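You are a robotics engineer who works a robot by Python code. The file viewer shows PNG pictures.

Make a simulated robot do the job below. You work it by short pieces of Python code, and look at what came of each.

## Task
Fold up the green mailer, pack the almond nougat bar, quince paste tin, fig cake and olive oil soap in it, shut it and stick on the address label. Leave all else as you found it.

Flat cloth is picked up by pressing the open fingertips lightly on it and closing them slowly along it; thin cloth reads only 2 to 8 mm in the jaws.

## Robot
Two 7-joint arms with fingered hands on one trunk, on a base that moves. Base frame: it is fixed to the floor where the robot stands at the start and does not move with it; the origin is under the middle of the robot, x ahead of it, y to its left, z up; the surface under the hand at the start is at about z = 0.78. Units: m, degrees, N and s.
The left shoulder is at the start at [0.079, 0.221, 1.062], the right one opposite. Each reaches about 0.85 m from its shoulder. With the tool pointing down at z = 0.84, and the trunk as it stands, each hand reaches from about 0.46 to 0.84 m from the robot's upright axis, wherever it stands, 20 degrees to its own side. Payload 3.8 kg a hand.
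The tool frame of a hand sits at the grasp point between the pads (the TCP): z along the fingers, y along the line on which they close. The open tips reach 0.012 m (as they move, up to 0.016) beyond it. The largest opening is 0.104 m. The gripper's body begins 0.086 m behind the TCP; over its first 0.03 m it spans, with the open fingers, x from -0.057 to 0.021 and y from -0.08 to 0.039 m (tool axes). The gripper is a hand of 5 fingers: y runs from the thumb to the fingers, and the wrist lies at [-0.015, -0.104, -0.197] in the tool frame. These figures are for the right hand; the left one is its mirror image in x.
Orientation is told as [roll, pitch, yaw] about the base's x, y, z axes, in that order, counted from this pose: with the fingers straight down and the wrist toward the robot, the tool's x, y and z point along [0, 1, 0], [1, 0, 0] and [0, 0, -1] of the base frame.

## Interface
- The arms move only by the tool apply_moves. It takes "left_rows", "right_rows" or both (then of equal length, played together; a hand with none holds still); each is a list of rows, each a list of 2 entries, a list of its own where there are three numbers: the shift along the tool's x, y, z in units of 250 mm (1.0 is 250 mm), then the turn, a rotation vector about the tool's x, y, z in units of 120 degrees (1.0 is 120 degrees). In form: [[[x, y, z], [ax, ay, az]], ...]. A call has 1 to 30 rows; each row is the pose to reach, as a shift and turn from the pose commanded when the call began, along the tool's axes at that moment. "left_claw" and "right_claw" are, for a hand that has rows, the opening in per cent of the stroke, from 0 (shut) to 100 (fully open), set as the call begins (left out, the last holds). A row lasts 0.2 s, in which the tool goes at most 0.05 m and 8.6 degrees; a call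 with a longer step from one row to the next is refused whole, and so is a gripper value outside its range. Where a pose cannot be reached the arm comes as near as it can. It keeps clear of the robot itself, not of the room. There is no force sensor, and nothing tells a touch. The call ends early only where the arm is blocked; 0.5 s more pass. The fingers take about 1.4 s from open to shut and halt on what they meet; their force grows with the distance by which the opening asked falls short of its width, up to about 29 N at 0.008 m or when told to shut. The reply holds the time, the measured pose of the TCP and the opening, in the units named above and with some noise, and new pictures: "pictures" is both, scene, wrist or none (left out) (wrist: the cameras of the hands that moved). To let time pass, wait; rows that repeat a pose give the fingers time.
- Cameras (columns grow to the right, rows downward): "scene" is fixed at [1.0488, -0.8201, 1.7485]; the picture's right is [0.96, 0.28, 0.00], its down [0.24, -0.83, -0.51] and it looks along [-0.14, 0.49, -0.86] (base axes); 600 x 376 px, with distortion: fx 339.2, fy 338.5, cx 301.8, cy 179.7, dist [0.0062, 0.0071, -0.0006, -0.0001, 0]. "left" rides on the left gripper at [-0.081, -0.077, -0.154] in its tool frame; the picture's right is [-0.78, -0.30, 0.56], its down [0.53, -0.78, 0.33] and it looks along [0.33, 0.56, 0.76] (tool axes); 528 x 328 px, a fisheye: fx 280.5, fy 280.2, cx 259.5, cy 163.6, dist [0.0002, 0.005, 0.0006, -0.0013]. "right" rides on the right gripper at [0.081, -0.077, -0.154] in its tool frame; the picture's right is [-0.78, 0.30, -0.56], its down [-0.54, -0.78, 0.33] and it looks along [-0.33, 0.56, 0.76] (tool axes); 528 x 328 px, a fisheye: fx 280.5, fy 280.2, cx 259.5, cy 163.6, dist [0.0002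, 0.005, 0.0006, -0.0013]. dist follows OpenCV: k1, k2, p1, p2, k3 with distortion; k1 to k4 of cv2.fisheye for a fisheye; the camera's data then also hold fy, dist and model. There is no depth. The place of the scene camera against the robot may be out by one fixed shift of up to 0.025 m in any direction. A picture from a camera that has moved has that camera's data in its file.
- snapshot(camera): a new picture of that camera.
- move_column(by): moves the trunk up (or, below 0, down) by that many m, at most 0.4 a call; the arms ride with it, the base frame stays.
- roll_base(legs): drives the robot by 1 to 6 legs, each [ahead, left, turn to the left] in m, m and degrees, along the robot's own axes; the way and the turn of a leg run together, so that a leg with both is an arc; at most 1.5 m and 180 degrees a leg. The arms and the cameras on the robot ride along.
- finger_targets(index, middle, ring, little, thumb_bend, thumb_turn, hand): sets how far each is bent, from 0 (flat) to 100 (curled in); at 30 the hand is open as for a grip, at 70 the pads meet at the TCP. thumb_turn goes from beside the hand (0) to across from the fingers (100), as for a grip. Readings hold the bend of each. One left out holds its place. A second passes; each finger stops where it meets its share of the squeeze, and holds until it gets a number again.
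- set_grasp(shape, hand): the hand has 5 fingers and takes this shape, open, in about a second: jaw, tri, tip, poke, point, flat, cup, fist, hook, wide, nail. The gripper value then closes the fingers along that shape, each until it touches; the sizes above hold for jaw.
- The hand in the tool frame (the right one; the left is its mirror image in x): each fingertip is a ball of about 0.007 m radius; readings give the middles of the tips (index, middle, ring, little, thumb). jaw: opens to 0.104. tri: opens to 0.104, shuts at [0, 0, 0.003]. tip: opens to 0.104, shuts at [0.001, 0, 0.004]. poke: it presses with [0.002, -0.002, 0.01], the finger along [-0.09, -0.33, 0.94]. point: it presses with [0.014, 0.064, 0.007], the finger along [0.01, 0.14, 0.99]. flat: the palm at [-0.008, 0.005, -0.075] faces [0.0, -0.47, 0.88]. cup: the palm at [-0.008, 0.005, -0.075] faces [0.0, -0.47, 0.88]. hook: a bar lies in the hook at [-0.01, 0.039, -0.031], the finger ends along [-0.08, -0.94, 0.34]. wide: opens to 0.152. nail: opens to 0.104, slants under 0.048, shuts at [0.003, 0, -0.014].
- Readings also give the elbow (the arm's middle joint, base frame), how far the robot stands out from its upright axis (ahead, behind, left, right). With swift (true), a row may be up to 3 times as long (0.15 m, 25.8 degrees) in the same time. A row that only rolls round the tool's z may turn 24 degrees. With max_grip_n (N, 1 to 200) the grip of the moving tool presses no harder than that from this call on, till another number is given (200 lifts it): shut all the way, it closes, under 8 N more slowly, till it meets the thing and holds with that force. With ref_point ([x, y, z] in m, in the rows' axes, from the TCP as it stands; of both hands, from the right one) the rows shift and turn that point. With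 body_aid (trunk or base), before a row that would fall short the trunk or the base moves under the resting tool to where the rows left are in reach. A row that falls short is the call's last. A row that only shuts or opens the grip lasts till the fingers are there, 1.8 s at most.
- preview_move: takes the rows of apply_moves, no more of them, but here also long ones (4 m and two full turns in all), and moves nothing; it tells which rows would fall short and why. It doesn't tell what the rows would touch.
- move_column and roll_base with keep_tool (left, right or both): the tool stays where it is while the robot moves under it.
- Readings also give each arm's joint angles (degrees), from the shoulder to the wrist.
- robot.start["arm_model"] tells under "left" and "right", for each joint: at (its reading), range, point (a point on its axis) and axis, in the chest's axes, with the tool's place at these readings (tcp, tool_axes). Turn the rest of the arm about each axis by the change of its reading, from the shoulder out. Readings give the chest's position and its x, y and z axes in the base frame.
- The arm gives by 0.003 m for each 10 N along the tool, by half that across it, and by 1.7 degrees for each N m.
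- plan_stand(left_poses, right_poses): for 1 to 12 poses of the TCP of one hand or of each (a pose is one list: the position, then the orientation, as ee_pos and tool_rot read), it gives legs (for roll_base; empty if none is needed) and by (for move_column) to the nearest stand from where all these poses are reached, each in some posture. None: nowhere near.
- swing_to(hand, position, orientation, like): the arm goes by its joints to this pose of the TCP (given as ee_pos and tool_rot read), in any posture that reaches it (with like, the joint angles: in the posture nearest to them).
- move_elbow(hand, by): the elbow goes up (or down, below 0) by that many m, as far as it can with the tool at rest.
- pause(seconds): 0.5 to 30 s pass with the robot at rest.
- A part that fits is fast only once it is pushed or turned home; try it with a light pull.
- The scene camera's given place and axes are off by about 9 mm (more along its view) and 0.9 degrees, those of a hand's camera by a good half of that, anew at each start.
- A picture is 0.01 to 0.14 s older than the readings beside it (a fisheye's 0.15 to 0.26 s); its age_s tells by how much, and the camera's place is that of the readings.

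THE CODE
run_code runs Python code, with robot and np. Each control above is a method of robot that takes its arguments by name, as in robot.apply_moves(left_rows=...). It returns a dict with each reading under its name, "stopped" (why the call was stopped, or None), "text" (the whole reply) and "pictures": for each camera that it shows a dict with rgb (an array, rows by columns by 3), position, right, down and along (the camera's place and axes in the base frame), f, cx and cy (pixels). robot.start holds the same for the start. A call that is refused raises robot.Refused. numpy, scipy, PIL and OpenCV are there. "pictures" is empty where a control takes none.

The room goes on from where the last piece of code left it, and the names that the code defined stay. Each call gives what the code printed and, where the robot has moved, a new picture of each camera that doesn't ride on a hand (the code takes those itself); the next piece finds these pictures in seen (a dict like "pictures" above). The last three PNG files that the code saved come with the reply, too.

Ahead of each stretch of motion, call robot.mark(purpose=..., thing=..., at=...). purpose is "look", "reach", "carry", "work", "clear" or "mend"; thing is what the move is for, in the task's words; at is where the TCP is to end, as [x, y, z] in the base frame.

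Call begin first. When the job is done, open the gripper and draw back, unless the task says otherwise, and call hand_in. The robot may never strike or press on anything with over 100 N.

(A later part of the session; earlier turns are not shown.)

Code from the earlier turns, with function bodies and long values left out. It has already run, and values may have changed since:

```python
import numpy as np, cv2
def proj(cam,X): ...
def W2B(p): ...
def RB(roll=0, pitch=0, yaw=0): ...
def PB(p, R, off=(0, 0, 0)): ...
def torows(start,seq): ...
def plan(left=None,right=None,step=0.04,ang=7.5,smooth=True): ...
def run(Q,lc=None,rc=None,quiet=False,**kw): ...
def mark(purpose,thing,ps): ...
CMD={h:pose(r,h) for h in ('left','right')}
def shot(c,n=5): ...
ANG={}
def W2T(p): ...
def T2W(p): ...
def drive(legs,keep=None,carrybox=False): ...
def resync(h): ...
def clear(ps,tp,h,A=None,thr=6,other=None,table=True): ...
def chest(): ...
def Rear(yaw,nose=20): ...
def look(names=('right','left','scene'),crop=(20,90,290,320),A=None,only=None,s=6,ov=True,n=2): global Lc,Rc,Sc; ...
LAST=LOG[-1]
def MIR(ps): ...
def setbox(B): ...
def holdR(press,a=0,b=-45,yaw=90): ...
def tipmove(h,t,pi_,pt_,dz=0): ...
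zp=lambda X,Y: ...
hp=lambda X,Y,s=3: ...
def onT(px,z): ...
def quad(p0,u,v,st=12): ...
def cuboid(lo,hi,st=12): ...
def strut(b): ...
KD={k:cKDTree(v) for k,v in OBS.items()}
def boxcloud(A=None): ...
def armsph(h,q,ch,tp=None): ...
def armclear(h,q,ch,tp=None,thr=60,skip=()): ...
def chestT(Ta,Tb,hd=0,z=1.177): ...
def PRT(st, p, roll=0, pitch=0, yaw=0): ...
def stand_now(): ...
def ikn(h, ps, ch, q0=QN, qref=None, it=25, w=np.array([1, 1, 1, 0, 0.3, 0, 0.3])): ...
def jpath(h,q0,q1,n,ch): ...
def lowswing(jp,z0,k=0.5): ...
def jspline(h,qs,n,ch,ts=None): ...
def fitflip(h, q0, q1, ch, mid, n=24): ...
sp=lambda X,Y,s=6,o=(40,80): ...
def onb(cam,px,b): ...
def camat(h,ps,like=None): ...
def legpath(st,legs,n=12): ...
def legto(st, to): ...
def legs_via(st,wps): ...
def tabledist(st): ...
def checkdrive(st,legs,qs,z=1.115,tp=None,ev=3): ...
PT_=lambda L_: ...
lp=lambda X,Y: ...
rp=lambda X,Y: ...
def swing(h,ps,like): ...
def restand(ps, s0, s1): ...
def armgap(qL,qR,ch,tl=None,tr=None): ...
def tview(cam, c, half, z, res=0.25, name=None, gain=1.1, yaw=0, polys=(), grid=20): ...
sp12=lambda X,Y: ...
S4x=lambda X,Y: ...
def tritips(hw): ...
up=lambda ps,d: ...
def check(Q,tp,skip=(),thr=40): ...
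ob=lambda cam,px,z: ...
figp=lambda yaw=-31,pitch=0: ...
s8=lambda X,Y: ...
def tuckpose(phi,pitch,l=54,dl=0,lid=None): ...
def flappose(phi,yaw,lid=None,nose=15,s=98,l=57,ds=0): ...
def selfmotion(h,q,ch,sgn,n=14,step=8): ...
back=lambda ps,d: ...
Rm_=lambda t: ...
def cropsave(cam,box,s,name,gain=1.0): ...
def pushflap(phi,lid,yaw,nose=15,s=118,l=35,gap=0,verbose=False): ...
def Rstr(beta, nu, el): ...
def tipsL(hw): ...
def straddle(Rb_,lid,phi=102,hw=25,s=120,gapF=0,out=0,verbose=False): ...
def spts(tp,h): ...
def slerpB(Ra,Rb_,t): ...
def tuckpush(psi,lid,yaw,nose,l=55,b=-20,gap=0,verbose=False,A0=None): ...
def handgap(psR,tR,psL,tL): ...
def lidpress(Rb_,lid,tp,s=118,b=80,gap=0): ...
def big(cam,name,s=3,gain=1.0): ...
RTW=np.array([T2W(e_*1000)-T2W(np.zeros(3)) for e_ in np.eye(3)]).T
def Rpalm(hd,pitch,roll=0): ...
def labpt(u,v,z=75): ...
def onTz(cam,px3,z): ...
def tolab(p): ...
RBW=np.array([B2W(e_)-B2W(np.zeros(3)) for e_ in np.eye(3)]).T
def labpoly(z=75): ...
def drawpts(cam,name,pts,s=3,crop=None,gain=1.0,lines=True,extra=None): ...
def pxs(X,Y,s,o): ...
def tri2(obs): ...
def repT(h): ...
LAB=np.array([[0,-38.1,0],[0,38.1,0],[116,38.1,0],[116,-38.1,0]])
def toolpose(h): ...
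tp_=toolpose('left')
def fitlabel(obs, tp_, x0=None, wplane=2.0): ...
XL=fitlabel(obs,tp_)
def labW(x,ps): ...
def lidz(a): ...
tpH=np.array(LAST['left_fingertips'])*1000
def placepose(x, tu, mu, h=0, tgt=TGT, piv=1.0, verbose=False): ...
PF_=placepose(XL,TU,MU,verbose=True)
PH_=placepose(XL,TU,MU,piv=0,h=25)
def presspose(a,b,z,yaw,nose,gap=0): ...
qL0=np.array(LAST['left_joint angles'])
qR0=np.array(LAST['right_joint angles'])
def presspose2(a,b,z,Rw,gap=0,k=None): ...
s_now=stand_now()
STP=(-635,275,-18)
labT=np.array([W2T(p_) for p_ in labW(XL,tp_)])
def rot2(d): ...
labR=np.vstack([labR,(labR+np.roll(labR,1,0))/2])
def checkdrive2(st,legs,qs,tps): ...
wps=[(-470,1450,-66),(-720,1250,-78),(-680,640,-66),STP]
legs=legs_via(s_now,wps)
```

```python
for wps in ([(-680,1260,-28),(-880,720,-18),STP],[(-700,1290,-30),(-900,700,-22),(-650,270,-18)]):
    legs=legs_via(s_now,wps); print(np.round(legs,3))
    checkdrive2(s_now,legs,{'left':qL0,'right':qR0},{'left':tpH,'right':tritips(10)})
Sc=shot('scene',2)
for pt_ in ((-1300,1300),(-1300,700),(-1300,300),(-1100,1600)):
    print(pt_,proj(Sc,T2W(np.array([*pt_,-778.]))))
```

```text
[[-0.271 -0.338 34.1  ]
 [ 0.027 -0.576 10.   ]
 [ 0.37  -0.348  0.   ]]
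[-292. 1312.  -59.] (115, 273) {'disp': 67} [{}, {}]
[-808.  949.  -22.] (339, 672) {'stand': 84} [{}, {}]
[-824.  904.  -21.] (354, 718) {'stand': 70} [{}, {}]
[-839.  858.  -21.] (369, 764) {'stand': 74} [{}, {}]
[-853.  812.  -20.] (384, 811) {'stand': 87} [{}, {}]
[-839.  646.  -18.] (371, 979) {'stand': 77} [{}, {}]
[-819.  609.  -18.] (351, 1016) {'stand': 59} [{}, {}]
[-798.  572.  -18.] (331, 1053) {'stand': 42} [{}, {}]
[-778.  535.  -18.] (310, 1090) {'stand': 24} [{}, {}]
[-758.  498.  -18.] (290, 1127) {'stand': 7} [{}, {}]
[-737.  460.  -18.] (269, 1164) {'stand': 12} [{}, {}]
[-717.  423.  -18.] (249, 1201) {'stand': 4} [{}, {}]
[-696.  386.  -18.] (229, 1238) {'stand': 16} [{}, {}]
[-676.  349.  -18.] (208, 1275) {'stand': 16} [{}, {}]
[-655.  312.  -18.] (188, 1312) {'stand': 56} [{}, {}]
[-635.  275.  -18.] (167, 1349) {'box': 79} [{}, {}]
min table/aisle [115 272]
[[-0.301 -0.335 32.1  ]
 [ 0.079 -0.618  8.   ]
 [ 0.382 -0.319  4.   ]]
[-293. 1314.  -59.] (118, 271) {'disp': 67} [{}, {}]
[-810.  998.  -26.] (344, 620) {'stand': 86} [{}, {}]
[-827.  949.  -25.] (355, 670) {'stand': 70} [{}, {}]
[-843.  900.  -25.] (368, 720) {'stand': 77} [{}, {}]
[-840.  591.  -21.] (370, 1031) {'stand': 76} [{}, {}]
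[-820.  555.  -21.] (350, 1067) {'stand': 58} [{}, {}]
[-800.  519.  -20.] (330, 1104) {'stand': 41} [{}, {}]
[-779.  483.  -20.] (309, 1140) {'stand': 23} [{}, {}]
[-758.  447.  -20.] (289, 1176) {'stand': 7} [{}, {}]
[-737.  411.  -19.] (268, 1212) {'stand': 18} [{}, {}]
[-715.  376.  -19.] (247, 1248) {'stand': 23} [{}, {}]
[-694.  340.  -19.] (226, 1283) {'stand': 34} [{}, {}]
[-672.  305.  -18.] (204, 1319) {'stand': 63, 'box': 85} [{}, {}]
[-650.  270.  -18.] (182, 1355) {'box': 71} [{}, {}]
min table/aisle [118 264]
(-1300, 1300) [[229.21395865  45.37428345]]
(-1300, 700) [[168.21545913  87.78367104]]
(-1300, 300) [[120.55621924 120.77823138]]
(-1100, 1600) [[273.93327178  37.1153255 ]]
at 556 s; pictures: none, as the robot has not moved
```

```python
hd0=s_now[2]
def robT(st,ahead,left,z): return np.r_[np.array(st[:2])+rot2(st[2])@np.array([ahead,left]),z]
trL=(T2W(robT(s_now,590,190,385)),RTW@Rpalm(hd0-3,26))
ch=chest(); rl=ikn('left',trL,ch,qL0,qL0,it=80); print(rl)
labT=np.array([W2T(p_) for p_ in labW(XL,trL)]); print(np.round(labT))
labR=np.c_[(labT[:,:2]-np.array(s_now[:2]))@rot2(s_now[2]),labT[:,2]]; labR=np.vstack([labR,(labR+np.roll(labR,1,0))/2])
wps=[(-600,1170,-32),(-700,650,-18),STP]
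legs=legs_via(s_now,wps); print(np.round(legs,3))
checkdrive2(s_now,legs,{'left':np.array(rl[2]),'right':qR0},{'left':tpH,'right':tritips(10)})
wm=(T2W(np.array([215,905,270.])),slerpB(CMD['left'][1],trL[1],0.35))
QL=plan(left=[wm,trL],step=0.03)['left']; q=qL0
for p_ in QL:
    res=ikn('left',p_,ch,q,q,it=40); q=np.array(res[2]); print(np.round(W2T(p_[0])),res,armclear('left',q,ch,tpH,thr=70)[0])
```

```text
(0, 0, [61, 60, -37, 132, -1, -58, 67])
[[169. 820. 362.]
 [180. 887. 395.]
 [292. 885. 362.]
 [280. 818. 329.]]
[[-0.136 -0.348 30.1  ]
 [ 0.13  -0.515 14.   ]
 [ 0.178 -0.337  0.   ]]
[-625. 1085.  -30.] (186, 529) {'stand': 89} [{}, {}]
[-637. 1043.  -29.] (183, 573) {'stand': 79} [{}, {}]
[-647. 1000.  -27.] (184, 617) {'stand': 67} [{}, {}]
[-657.  956.  -26.] (186, 661) {'stand': 64} [{}, {}]
[-666.  913.  -25.] (192, 706) {'stand': 63} [{}, {}]
[-674.  870.  -24.] (200, 750) {'stand': 63} [{}, {}]
[-681.  826.  -23.] (209, 795) {'stand': 64} [{}, {}]
[-687.  782.  -22.] (216, 839) {'stand': 65} [{}, {}]
[-692.  738.  -20.] (223, 884) {'stand': 66} [{}, {}]
[-697.  694.  -19.] (228, 929) {'stand': 68} [{}, {}]
[-700.  650.  -18.] (232, 975) {'stand': 69} [{}, {}]
[-695.  619.  -18.] (227, 1006) {'stand': 67} [{}, {}]
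[-689.  587.  -18.] (221, 1037) {'stand': 65} [{}, {}]
[-684.  556.  -18.] (216, 1068) {'stand': 64} [{}, {}]
[-678.  525.  -18.] (211, 1100) {'stand': 63} [{}, {}]
[-673.  494.  -18.] (205, 1131) {'stand': 63} [{}, {}]
[-667.  462.  -18.] (200, 1162) {'stand': 63} [{}, {}]
[-662.  431.  -18.] (194, 1193) {'stand': 67} [{}, {}]
[-657.  400.  -18.] (189, 1225) {'stand': 83} [{}, {}]
min table/aisle [104 283]
[207. 895. 199.] (0, 0, [39, 57, -52, 127, -49, -69, 93]) {}
[212. 901. 226.] (0, 0, [40, 61, -49, 130, -43, -67, 91]) {}
[215. 904. 253.] (0, 0, [42, 64, -46, 133, -37, -65, 90]) {}
[215. 905. 280.] (0, 0, [44, 66, -43, 135, -30, -63, 87]) {}
[212. 902. 307.] (0, 0, [47, 67, -40, 135, -23, -61, 84]) {}
[207. 896. 333.] (0, 0, [50, 66, -38, 135, -15, -59, 79]) {}
[199. 886. 359.] (0, 0, [55, 63, -37, 134, -8, -58, 73]) {}
[188. 873. 385.] (0, 0, [60, 59, -36, 132, -1, -58, 67]) {}
at 556 s; pictures: none, as the robot has not moved
```

```python
mark('carry','address label',PF_)
r=run({'left':QL},quiet=True)
repT('left')
Lc=shot('left',2); tp_=toolpose('left')
drawpts(Lc,'a.png',[labW(XL,tp_)],s=3)
```

```text
MSG ["left joints allow a turn about the tool's z of: [40.0, -120.0]"]
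left TCP [188.8 871.  388.3] cmd [188.  873.4 385. ] q [65.7, 61.6, -41.6, 131.3, -0.4, -57.9, 69.9] w 0.0004 bend [71.0, 71.0, 100.0, 100.0, 71.0, 100.0] None
   tips(lab) [[-56.0, 95.1, 391.3], [-39.2, 99.3, 390.8], [-49.2, 102.5, 383.0]]
at 558 s; pictures: scene, a.png
```

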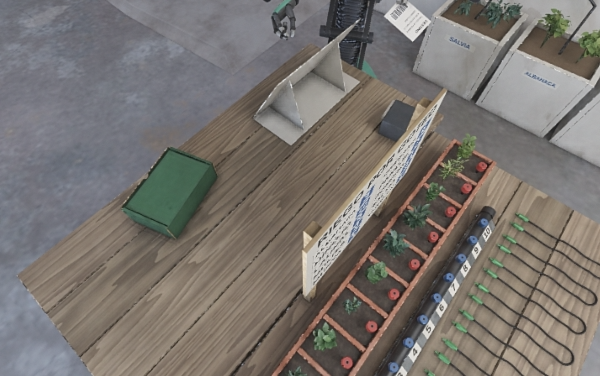

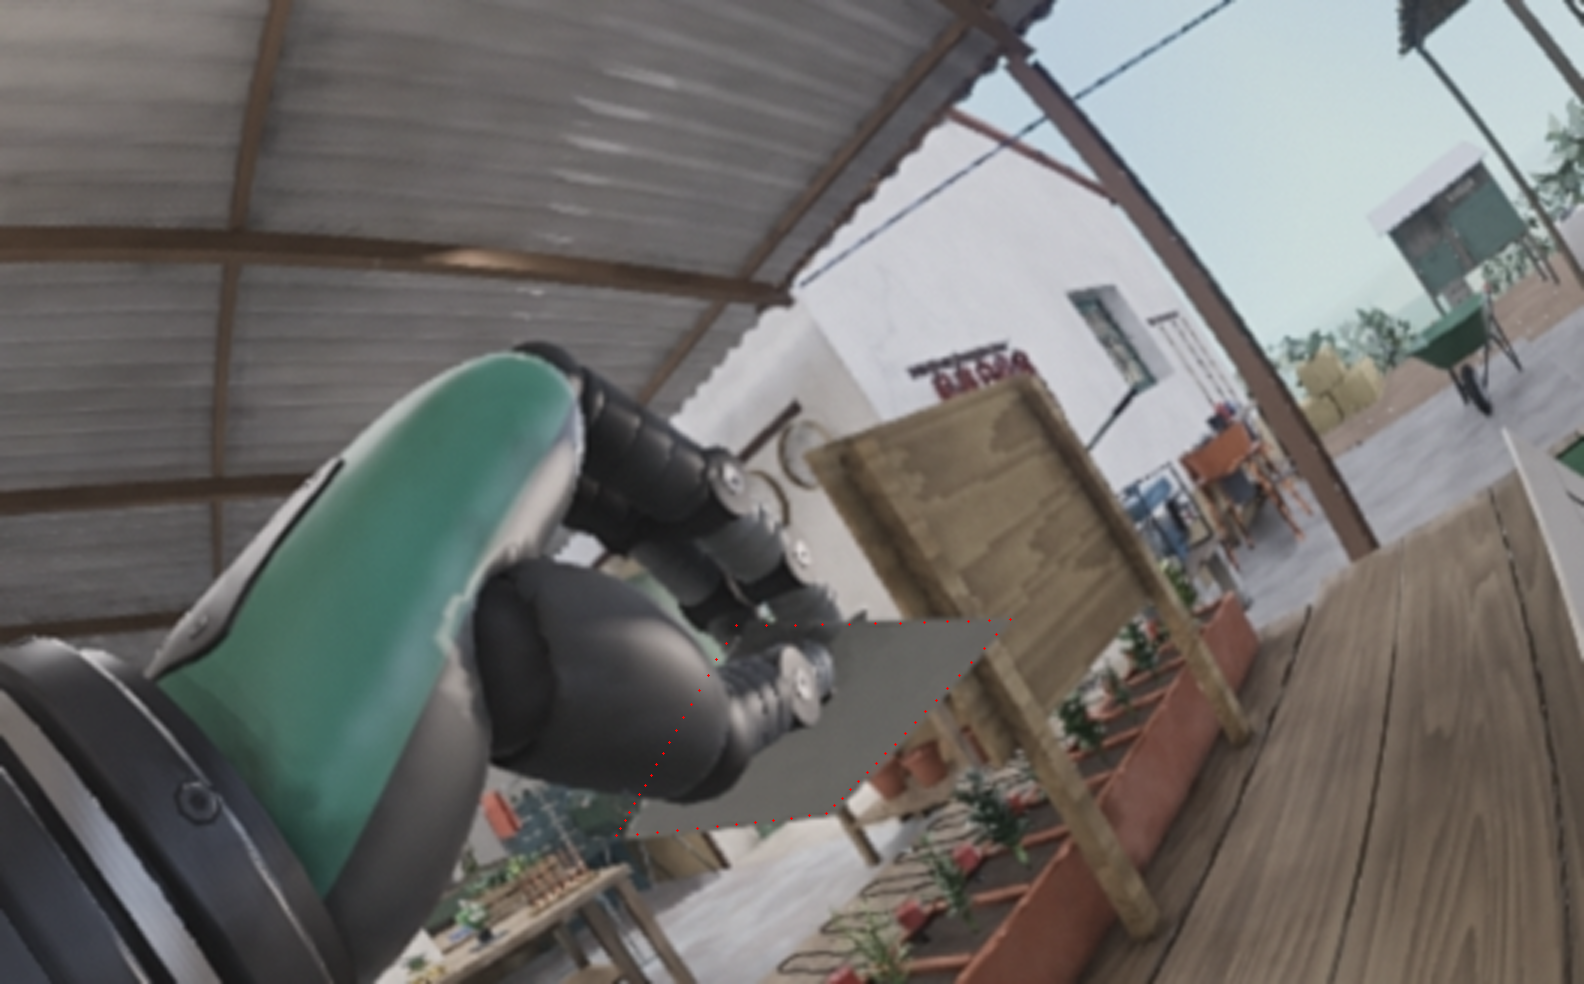

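```python
r=drive(legs)
print(LAST['stopped'],stand_now())
resync('left');resync('right')
look(('right','left','scene'),crop=(90,110,250,250),A=ANG,s=6,only=('F','B','lid','oL','oR'))
tp_=toolpose('left'); drawpts(Lc,'b.png',[labW(XL,tp_)],s=3)
```

```text
base [  0.0455  -0.0267 -41.5   ] T [-639.  274.    2.] None
left tcp [ 91.4 170.7 386.2] err [ 0.2 -3.7  3. ] [-0.1 -0.1 -0.1] w 0.0002 bend [71.0, 71.0, 100.0, 100.0, 71.0, 100.0] q [65.5, 61.6, -41.6, 131.3, -0.7, -57.8, 70.0]
   tips [[90.1, 162.1, 389.4], [101.0, 175.0, 388.3], [59.3, 229.0, 411.2], [62.2, 242.6, 411.9], [91.1, 171.9, 380.9]]
right tcp [-155.9  -94.6  188. ] err [-1.2 -0.6  1. ] [-0.   0.   0.2] w 0.0056 bend [67.0, 67.0, 95.0, 96.0, 68.0, 100.0] q [23.0, 38.5, -20.7, 137.4, -1.9, -77.2, 117.6]
   tips [[-148.8, -104.4, 194.2], [-157.0, -104.5, 177.5], [-217.0, -85.7, 191.9], [-228.3, -84.3, 185.8], [-152.8, -83.2, 185.7]]
None (np.float64(-639.4388107172415), np.float64(273.66659889091295), -18.4)
at 566 s; pictures: scene, a.png, c.png, b.png
```

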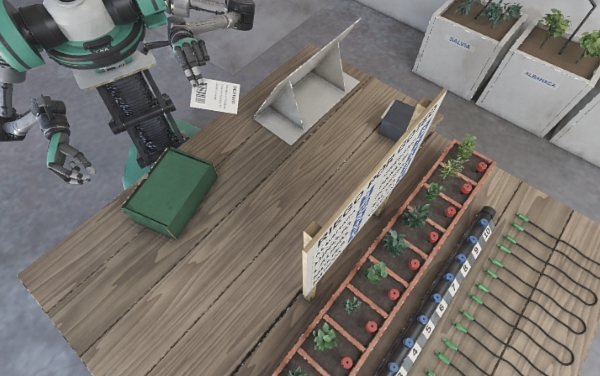

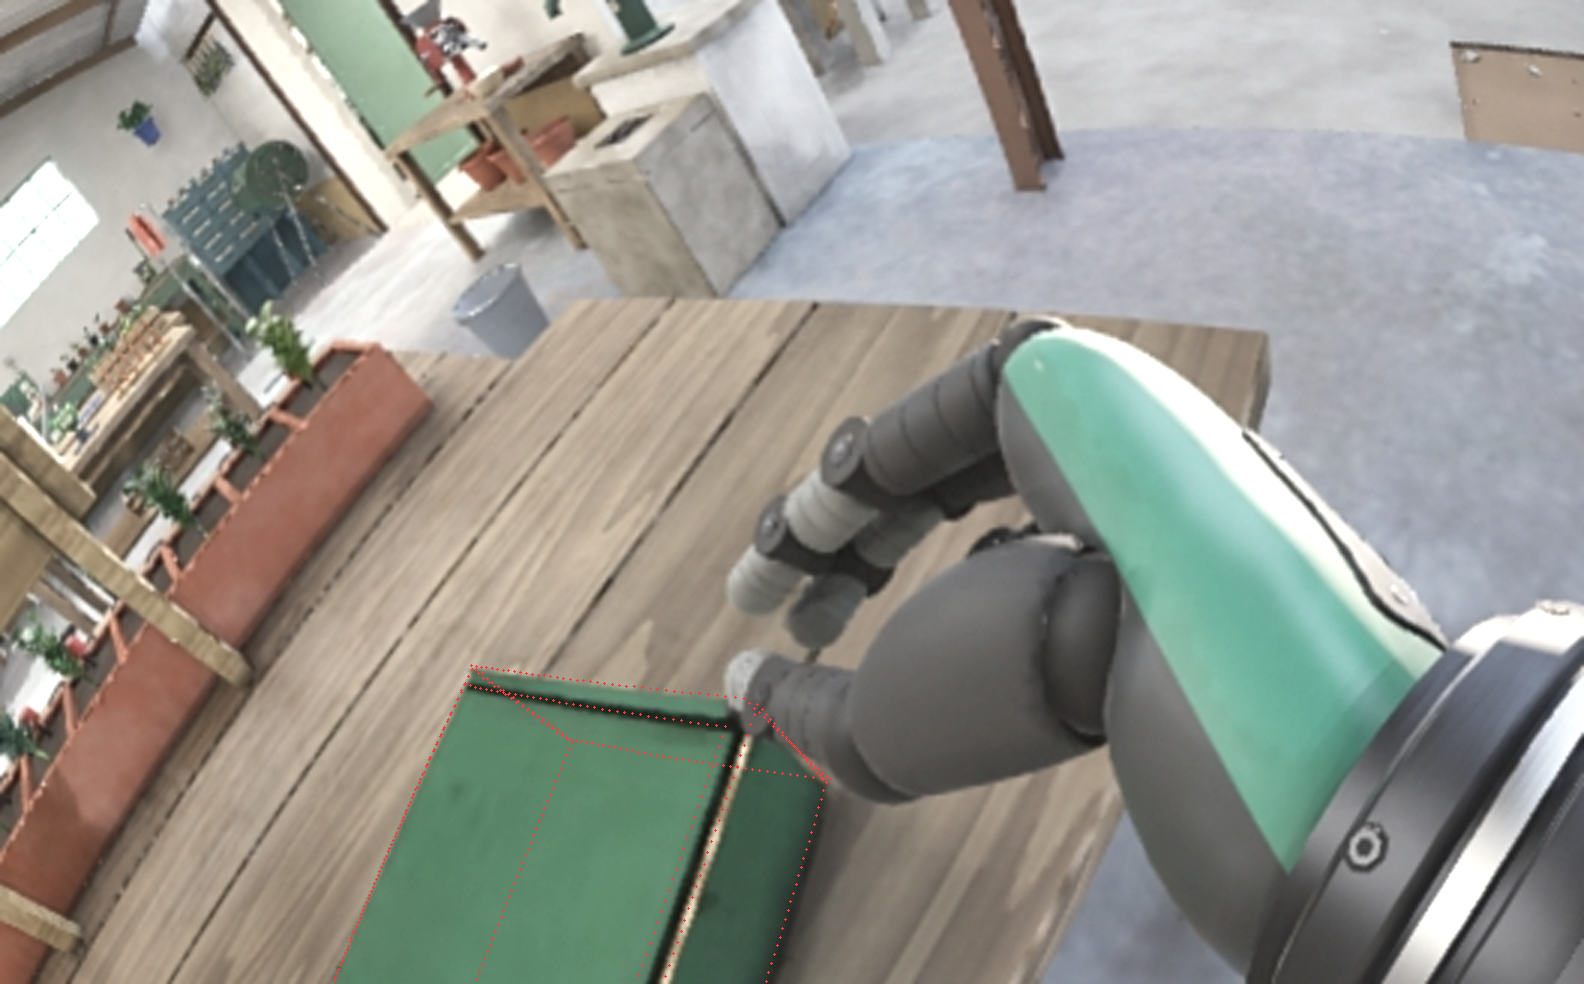

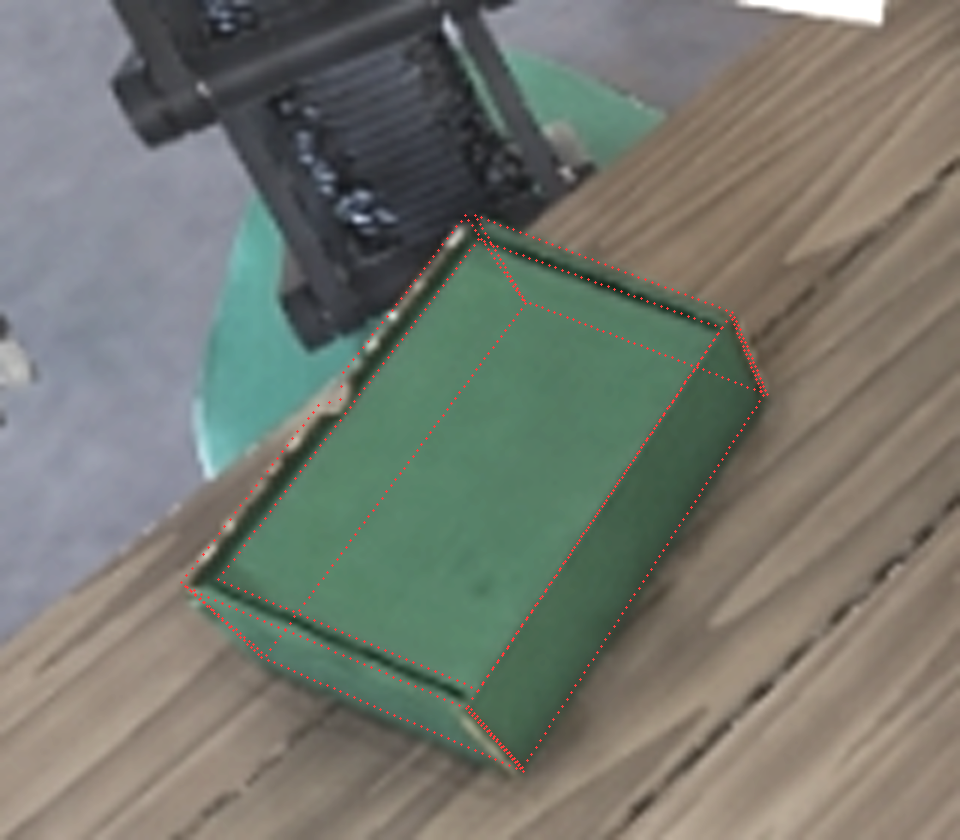

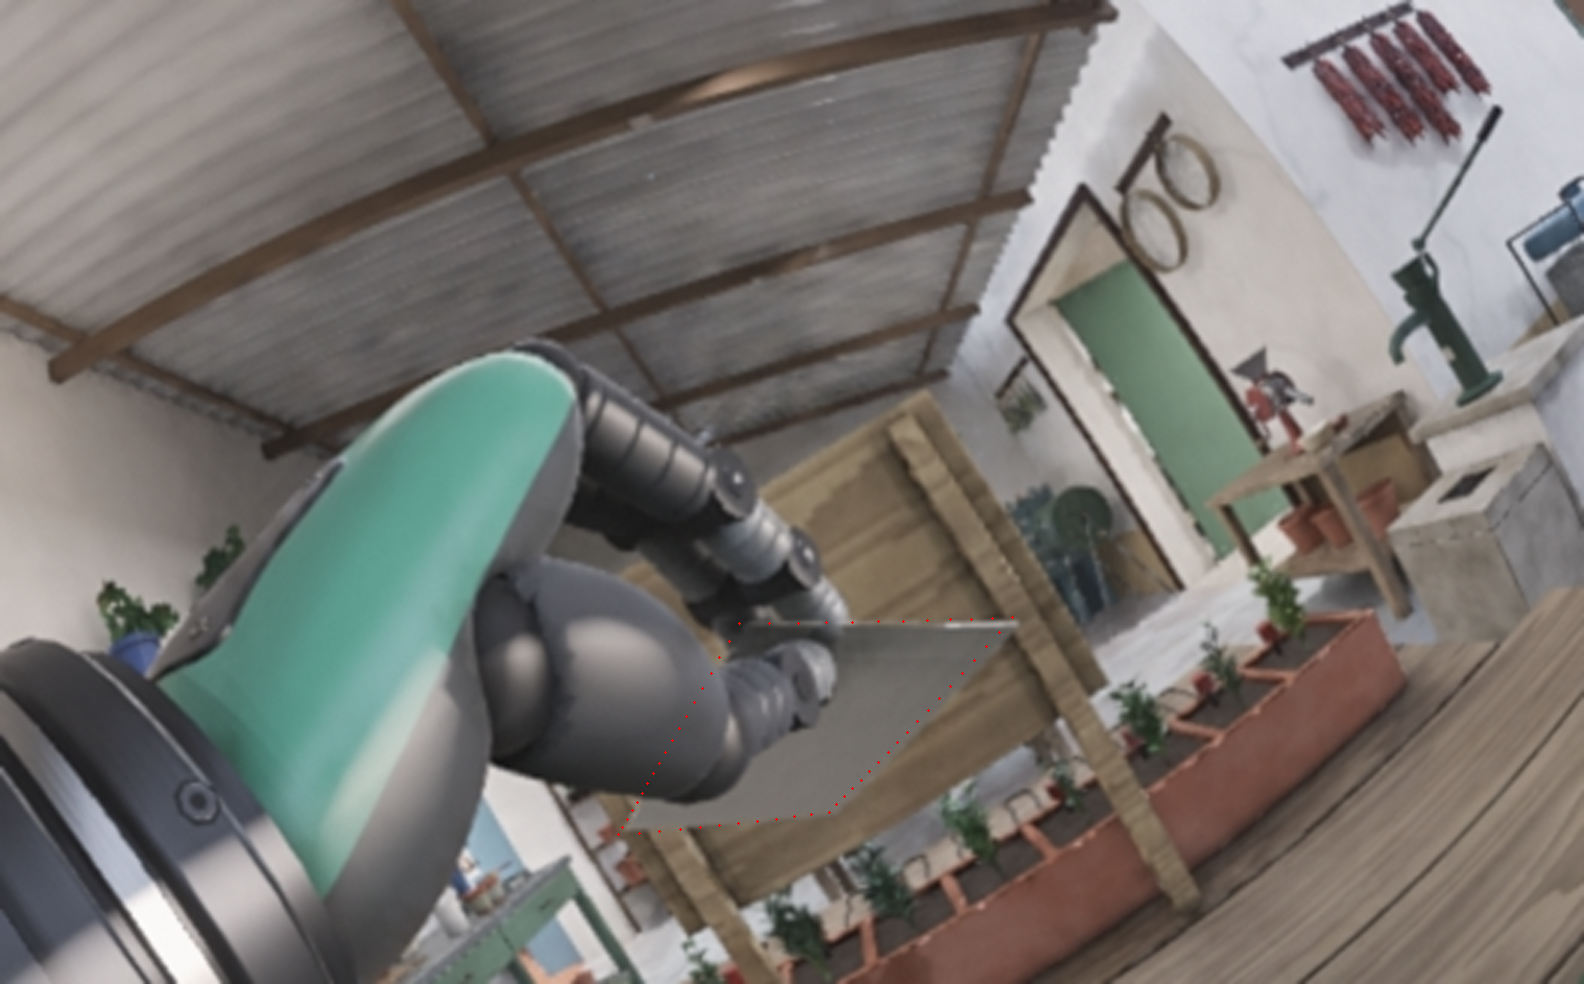

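```python
look(crop=(90,110,250,250))
PH_=placepose(XL,13,28,piv=0,h=25,verbose=True)
P0_=placepose(XL,13,28,piv=0,h=0,verbose=True)
PF_=placepose(XL,13,28,piv=1,h=0,verbose=True)
for p in (PH_,P0_,PF_): print(np.round(W2B(p[0])*1000), np.round(RBW.T@p[1],2).tolist())
print(LAB)
Q=plan(left=[PH_]); print(len(Q['left']))
pv=robot.preview_move(left_rows=torows(CMD['left'],Q['left']+[P0_,PF_]))
print(pv['text'] if isinstance(pv,dict) else pv)
print(robot.start['text'][:3000])
```

```text
label [[-44.0, -63.0, 163.0], [-35.0, 6.0, 193.0], [69.0, 13.0, 141.0], [59.0, -56.0, 112.0]]
   label [[-44.0, -63.0, 138.0], [-35.0, 6.0, 168.0], [69.0, 13.0, 116.0], [59.0, -56.0, 87.0]]
   label [[-54.0, -56.0, 113.0], [-54.0, 20.0, 113.0], [59.0, 20.0, 87.0], [59.0, -56.0, 87.0]]
[-28.  -8. 182.] [[0.85, 0.38, 0.38], [0.51, -0.34, -0.79], [-0.17, 0.86, -0.48]]
[-28.  -8. 157.] [[0.85, 0.38, 0.38], [0.51, -0.34, -0.79], [-0.17, 0.86, -0.48]]
[-44.   4. 111.] [[0.85, 0.38, 0.38], [0.51, -0.34, -0.79], [-0.17, 0.86, -0.48]]
[[  0.  -38.1   0. ]
 [  0.   38.1   0. ]
 [116.   38.1   0. ]
 [116.  -38.1   0. ]]
8
every row is in reach
left fingertips at the last pose, as now bent (base frame): [[0.456, -0.439, 0.896], [0.471, -0.432, 0.892], [0.462, -0.365, 0.916], [0.471, -0.355, 0.914], [0.459, -0.431, 0.886]]
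time_s: 0.0
left_ee_pos: [0.575, 0.1574, 0.989]
left_tool_rot: [0.0, 0.0, 0.0]
left_grip_width: 0.1036
left_shape: jaw
left_bend: [30.0, 30.0, 30.0, 30.0, 30.0, 97.0]
left_fingertips: [[-0.0053, 0.0583, 0.0037], [0.0104, 0.0596, 0.0041], [0.0281, 0.0605, 0.0], [0.0428, 0.0568, -0.0193], [0.0, -0.0592, 0.0016]]
left_joint angles: [70.3, 22.3, -24.0, 108.0, 30.5, -114.7, 31.6]
left_elbow: [0.321, 0.3202, 0.9292]
right_ee_pos: [0.4848, -0.3367, 0.9185]
right_tool_rot: [0.0, 0.1, -0.1]
right_grip_width: 0.1038
right_shape: jaw
right_bend: [30.0, 30.0, 30.0, 30.0, 30.0, 97.0]
right_fingertips: [[0.0065, 0.0578, 0.0028], [-0.0116, 0.0587, 0.0041], [-0.0278, 0.0594, -0.0001], [-0.0431, 0.058, -0.0193], [0.0002, -0.0594, 0.0016]]
right_joint angles: [30.4, 103.1, -11.8, 126.7, 79.8, -56.5, 40.9]
right_elbow: [0.0897, -0.5088, 1.1269]
trunk travel left (down, up): [-0.15, 0.306]
robot x, y, heading: [-0.0009, 0.002, 0.2]
stands out: [0.651, 0.316, 0.392, 0.581]
chest position: [0.0408, 0.0003, 1.0722]
chest axes: [[0.97, 0.0, -0.243], [0.0, 1.0, 0.0001], [0.243, -0.0001, 0.97]]
at 566 s; pictures: scene, a.png, b.png, c.png
```

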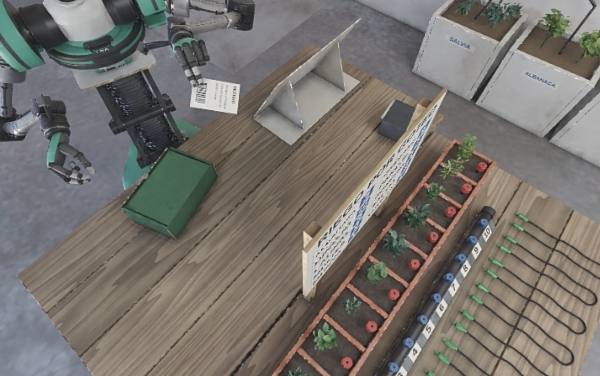

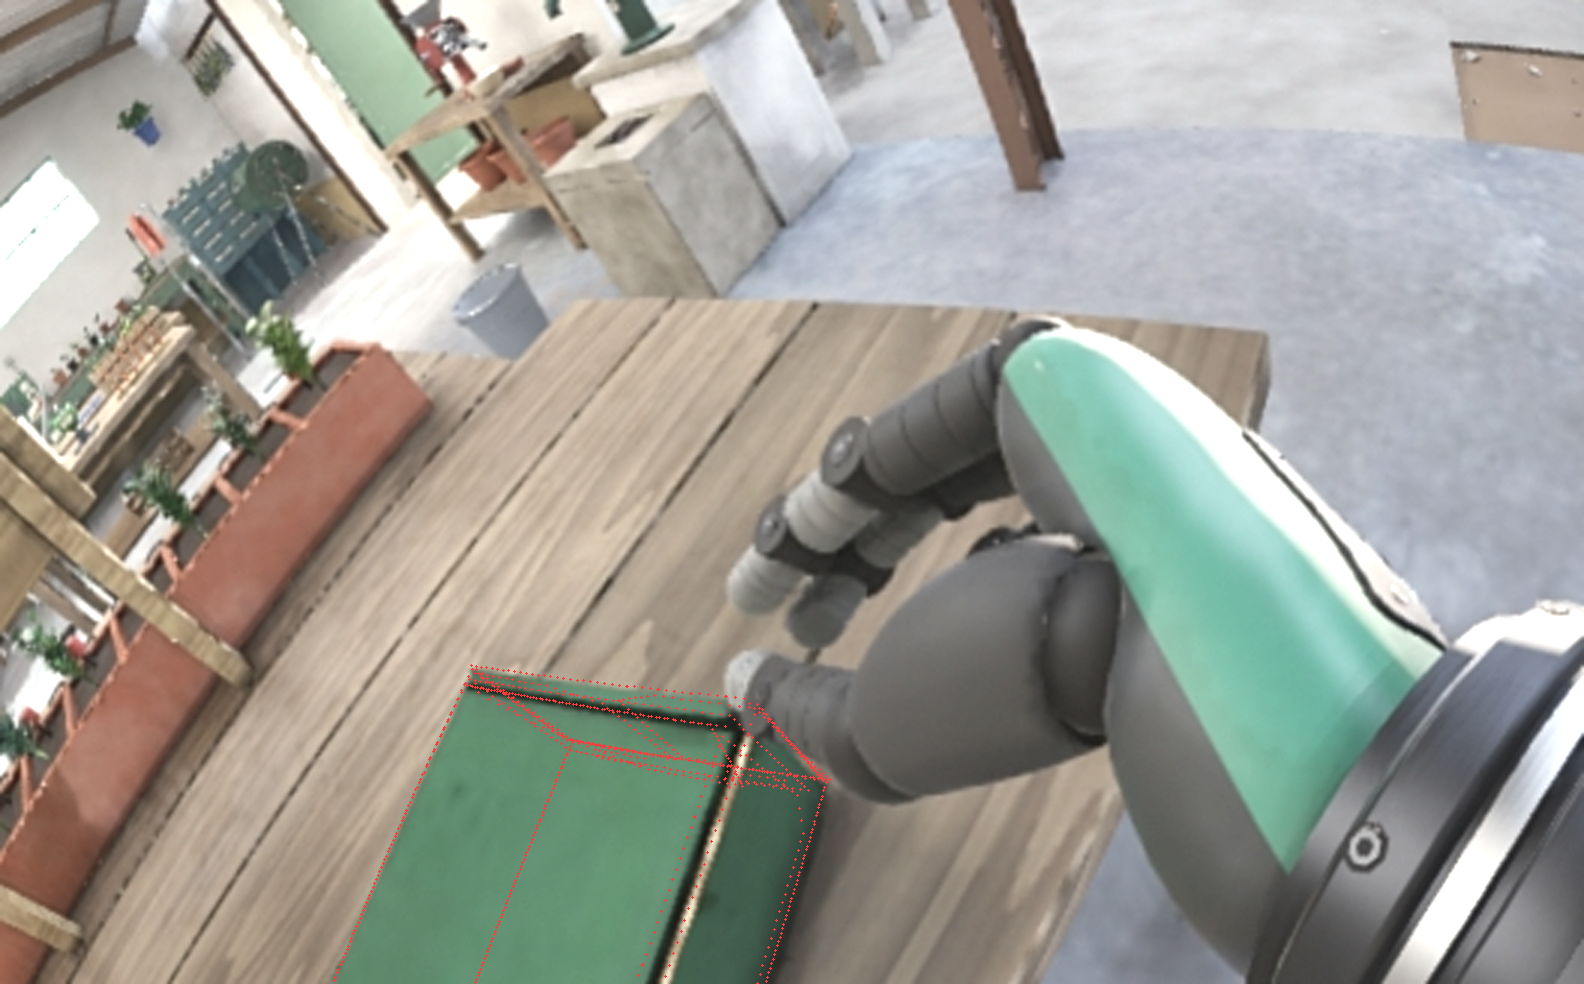

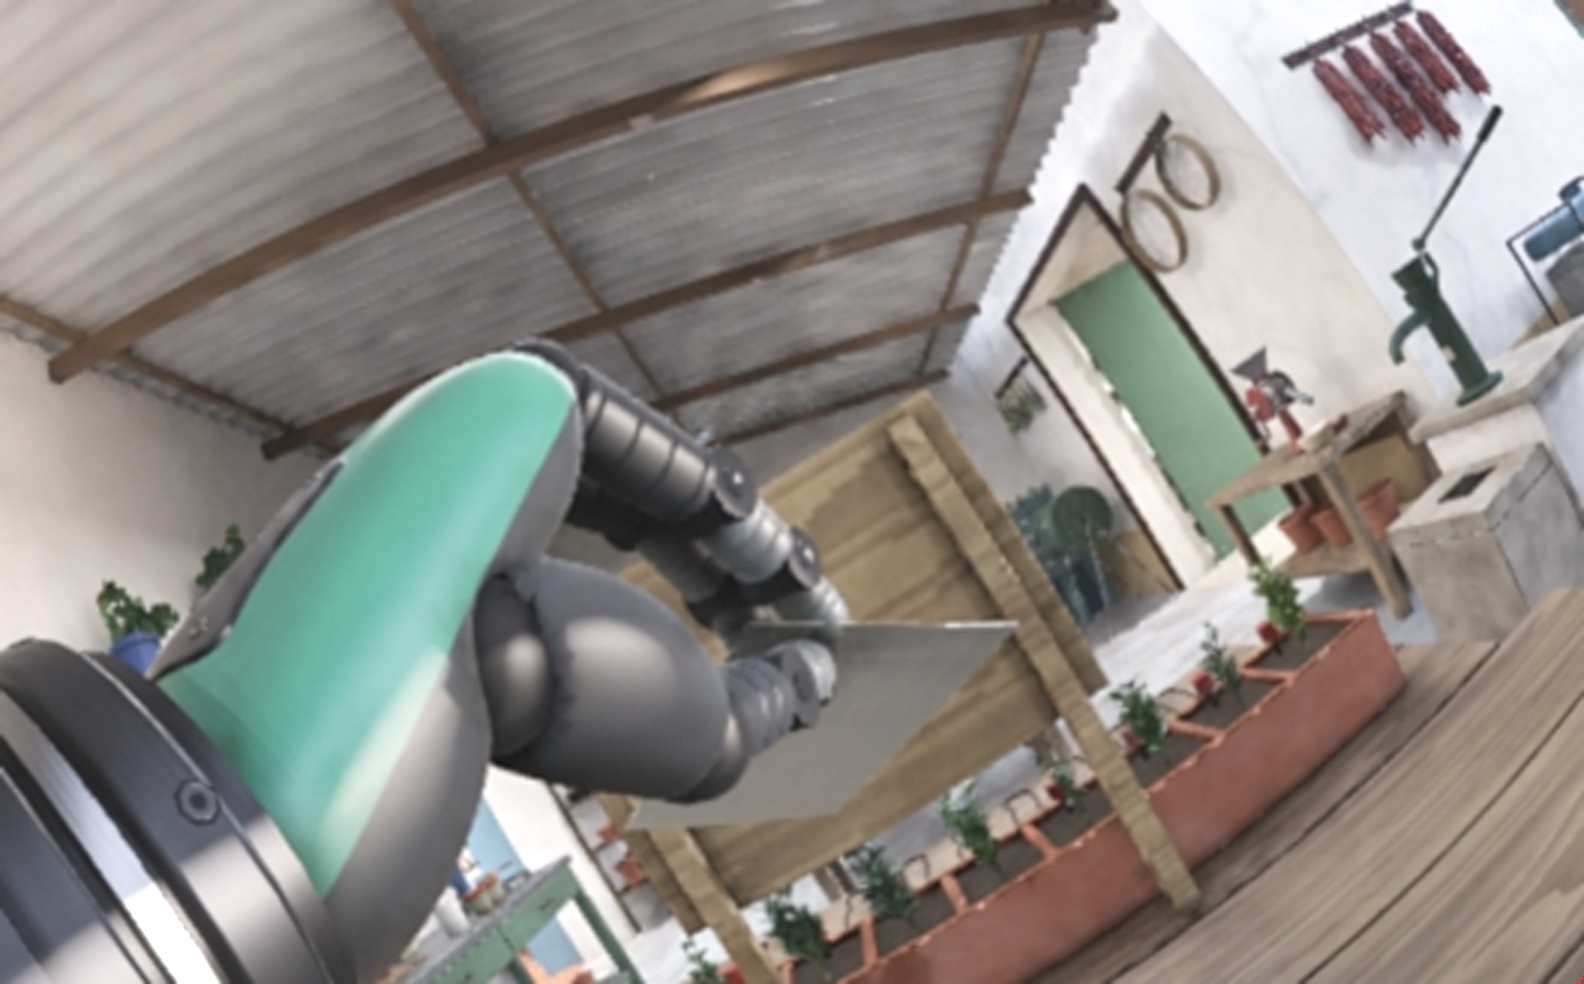

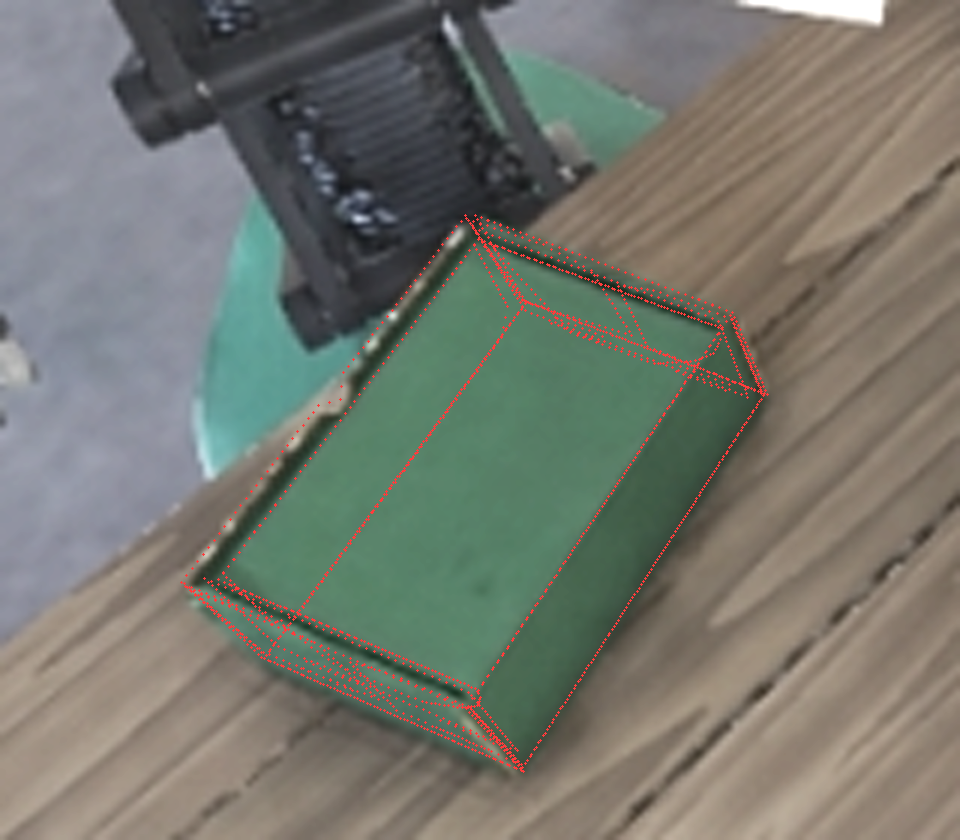

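```python
Rw_=RB(25,-12,-12)
PW_=PB((40,-110,170),Rw_)
Q=plan(left=[PH_],right=[PW_],step=0.035,ang=6); print(len(Q['left']))
tR=tritips(10)
print(tR)
for l,r in zip(Q['left'],Q['right']):
    print(np.round(W2B(l[0])*1000),np.round(W2B(r[0])*1000),handgap(r,tR,l,tpH),clear(l,tpH,'left'),clear(r,tR,'right'), 'lab-r', round(np.min(np.linalg.norm(labW(XL,l)-r[0],axis=1))*1000), 'lab zmin',round(min(W2B(p)[2] for p in labW(XL,l))*1000))
pv=robot.preview_move(left_rows=torows(CMD['left'],Q['left']),right_rows=torows(CMD['right'],Q['right']))
print(pv['text'] if isinstance(pv,dict) else pv)
PP_=presspose2(48,-18,88,Rw_)
print(np.round(W2B(PP_[0])*1000),handgap(PP_,tR,PF_,tpH),clear(PP_,tR,'right'),clear(PF_,tpH,'left',thr=15))
ch=chest()
```

```text
14
[[  9.   10.    4.5]
 [ -8.4  10.    4.5]
 [-25.   -6.7 -55. ]
 [-36.3  -8.2 -61.4]
 [  0.  -10.    4. ]]
[ 83. 159. 372.] [-142.  -95.  186.] (227, np.str_('cam'), np.str_('cam')) {} {} lab-r 344 lab zmin 315
[ 74. 146. 357.] [-128.  -96.  185.] (214, np.str_('cam'), np.str_('cam')) {} {} lab-r 315 lab zmin 299
[ 66. 133. 343.] [-114.  -97.  184.] (202, np.str_('cam'), np.str_('cam')) {} {} lab-r 286 lab zmin 283
[ 57. 120. 328.] [-100.  -99.  183.] (190, np.str_('cam'), np.str_('cam')) {} {} lab-r 257 lab zmin 267
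[ 49. 107. 313.] [ -86. -100.  181.] (180, np.str_('cam'), np.str_('cam')) {} {} lab-r 229 lab zmin 252
[ 40.  95. 299.] [ -72. -101.  180.] (173, np.str_('cam'), np.str_('cam')) {} {} lab-r 201 lab zmin 236
[ 32.  82. 284.] [ -58. -102.  179.] (167, np.str_('cam'), np.str_('cam')) {} {} lab-r 174 lab zmin 220
[ 23.  69. 270.] [ -44. -103.  178.] (165, np.str_('cam'), np.str_('cam')) {} {} lab-r 148 lab zmin 205
[ 15.  56. 255.] [ -30. -104.  176.] (154, np.str_('cam'), np.str_('i1')) {} {} lab-r 124 lab zmin 189
[  6.  44. 240.] [ -16. -105.  175.] (136, np.str_('cam'), np.str_('i1')) {} {} lab-r 103 lab zmin 173
[ -2.  31. 226.] [  -2. -107.  174.] (119, np.str_('t2'), np.str_('i3')) {} {} lab-r 88 lab zmin 158
[-11.  18. 211.] [  12. -108.  173.] (104, np.str_('t2'), np.str_('i3')) {} {} lab-r 80 lab zmin 142
[-19.   5. 196.] [  26. -109.  171.] (92, np.str_('t0'), np.str_('i2')) {} {} lab-r 84 lab zmin 127
[-28.  -8. 182.] [  40. -110.  170.] (87, np.str_('t0'), np.str_('i2')) {} {} lab-r 82 lab zmin 112
every row is in reach
left fingertips at the last pose, as now bent (base frame): [[0.471, -0.453, 0.966], [0.486, -0.445, 0.963], [0.477, -0.378, 0.986], [0.486, -0.369, 0.985], [0.474, -0.444, 0.956]]
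right fingertips at the last pose, as now bent (base frame): [[0.546, -0.549, 0.952], [0.541, -0.564, 0.945], [0.501, -0.591, 0.988], [0.494, -0.602, 0.988], [0.524, -0.549, 0.945]]
[ 39.  -9. 101.] (15, np.str_('t0'), np.str_('m2')) {'m3-lid': 2, 't3-lid': 2} {'wrist-F': 8, 't3-lid': 15, 'wrist-eFL': 10, 'wrist-oL': 9, 'wrist-sL': 11, 'wrist-iL': 15}
at 566 s; pictures: scene
```

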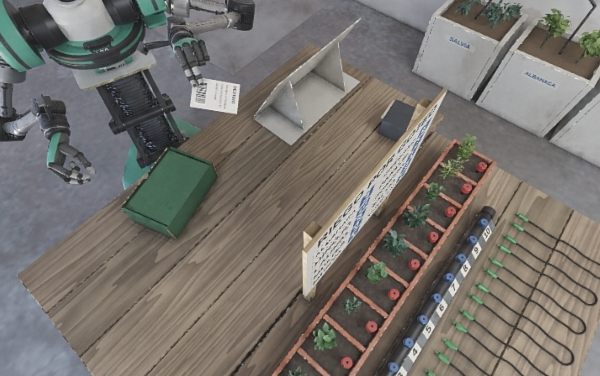

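```python
mark('carry','address label',PF_)
r=run(Q)
print(r['left_joint angles'],r['right_joint angles'],r['left_elbow'])
Rc=shot('right',3);Lc=shot('left',3);Sc=shot('scene',3)
tl=toolpose('left')
drawpts(Rc,'a.png',[labW(XL,tl)],3)
drawpts(Lc,'b.png',[labW(XL,tl)],3)
drawpts(Sc,'c.png',[labW(XL,tl)],5,(70,70,270,250))
```

```text
MSG ["left joints allow a turn about the tool's z of: [320.0, -100.0]", "right joints allow a turn about the tool's z of: [90.0, -40.0]"]
left tcp [-26.8  -8.  182.5] err [ 0.8 -0.4  0.7] [-0.   0.1  0.1] w 0.0002 bend [71.0, 71.0, 100.0, 100.0, 71.0, 100.0] q [48.1, 31.9, -57.8, 112.8, -37.2, -40.7, 88.4]
   tips [[-30.9, -15.5, 186.1], [-15.5, -7.8, 182.7], [-32.5, 58.8, 205.7], [-25.1, 70.5, 204.6], [-28.2, -7.0, 176.6]]
right tcp [  39.7 -110.4  166.1] err [-0.3 -0.4 -3.9] [0.1 0.4 0.1] w 0.0056 bend [67.0, 67.0, 95.0, 96.0, 68.0, 100.0] q [76.6, 24.0, -45.1, 64.5, 71.2, -57.8, 10.8]
   tips [[52.7, -103.2, 169.6], [49.6, -119.4, 161.3], [12.9, -150.0, 204.6], [7.7, -161.8, 206.2], [31.0, -105.5, 161.6]]
[48.1, 31.9, -57.8, 112.8, -37.2, -40.7, 88.4] [76.6, 24.0, -45.1, 64.5, 71.2, -57.8, 10.8] [0.4586, 0.083, 0.9081]
at 569 s; pictures: scene, a.png, b.png, c.png
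```

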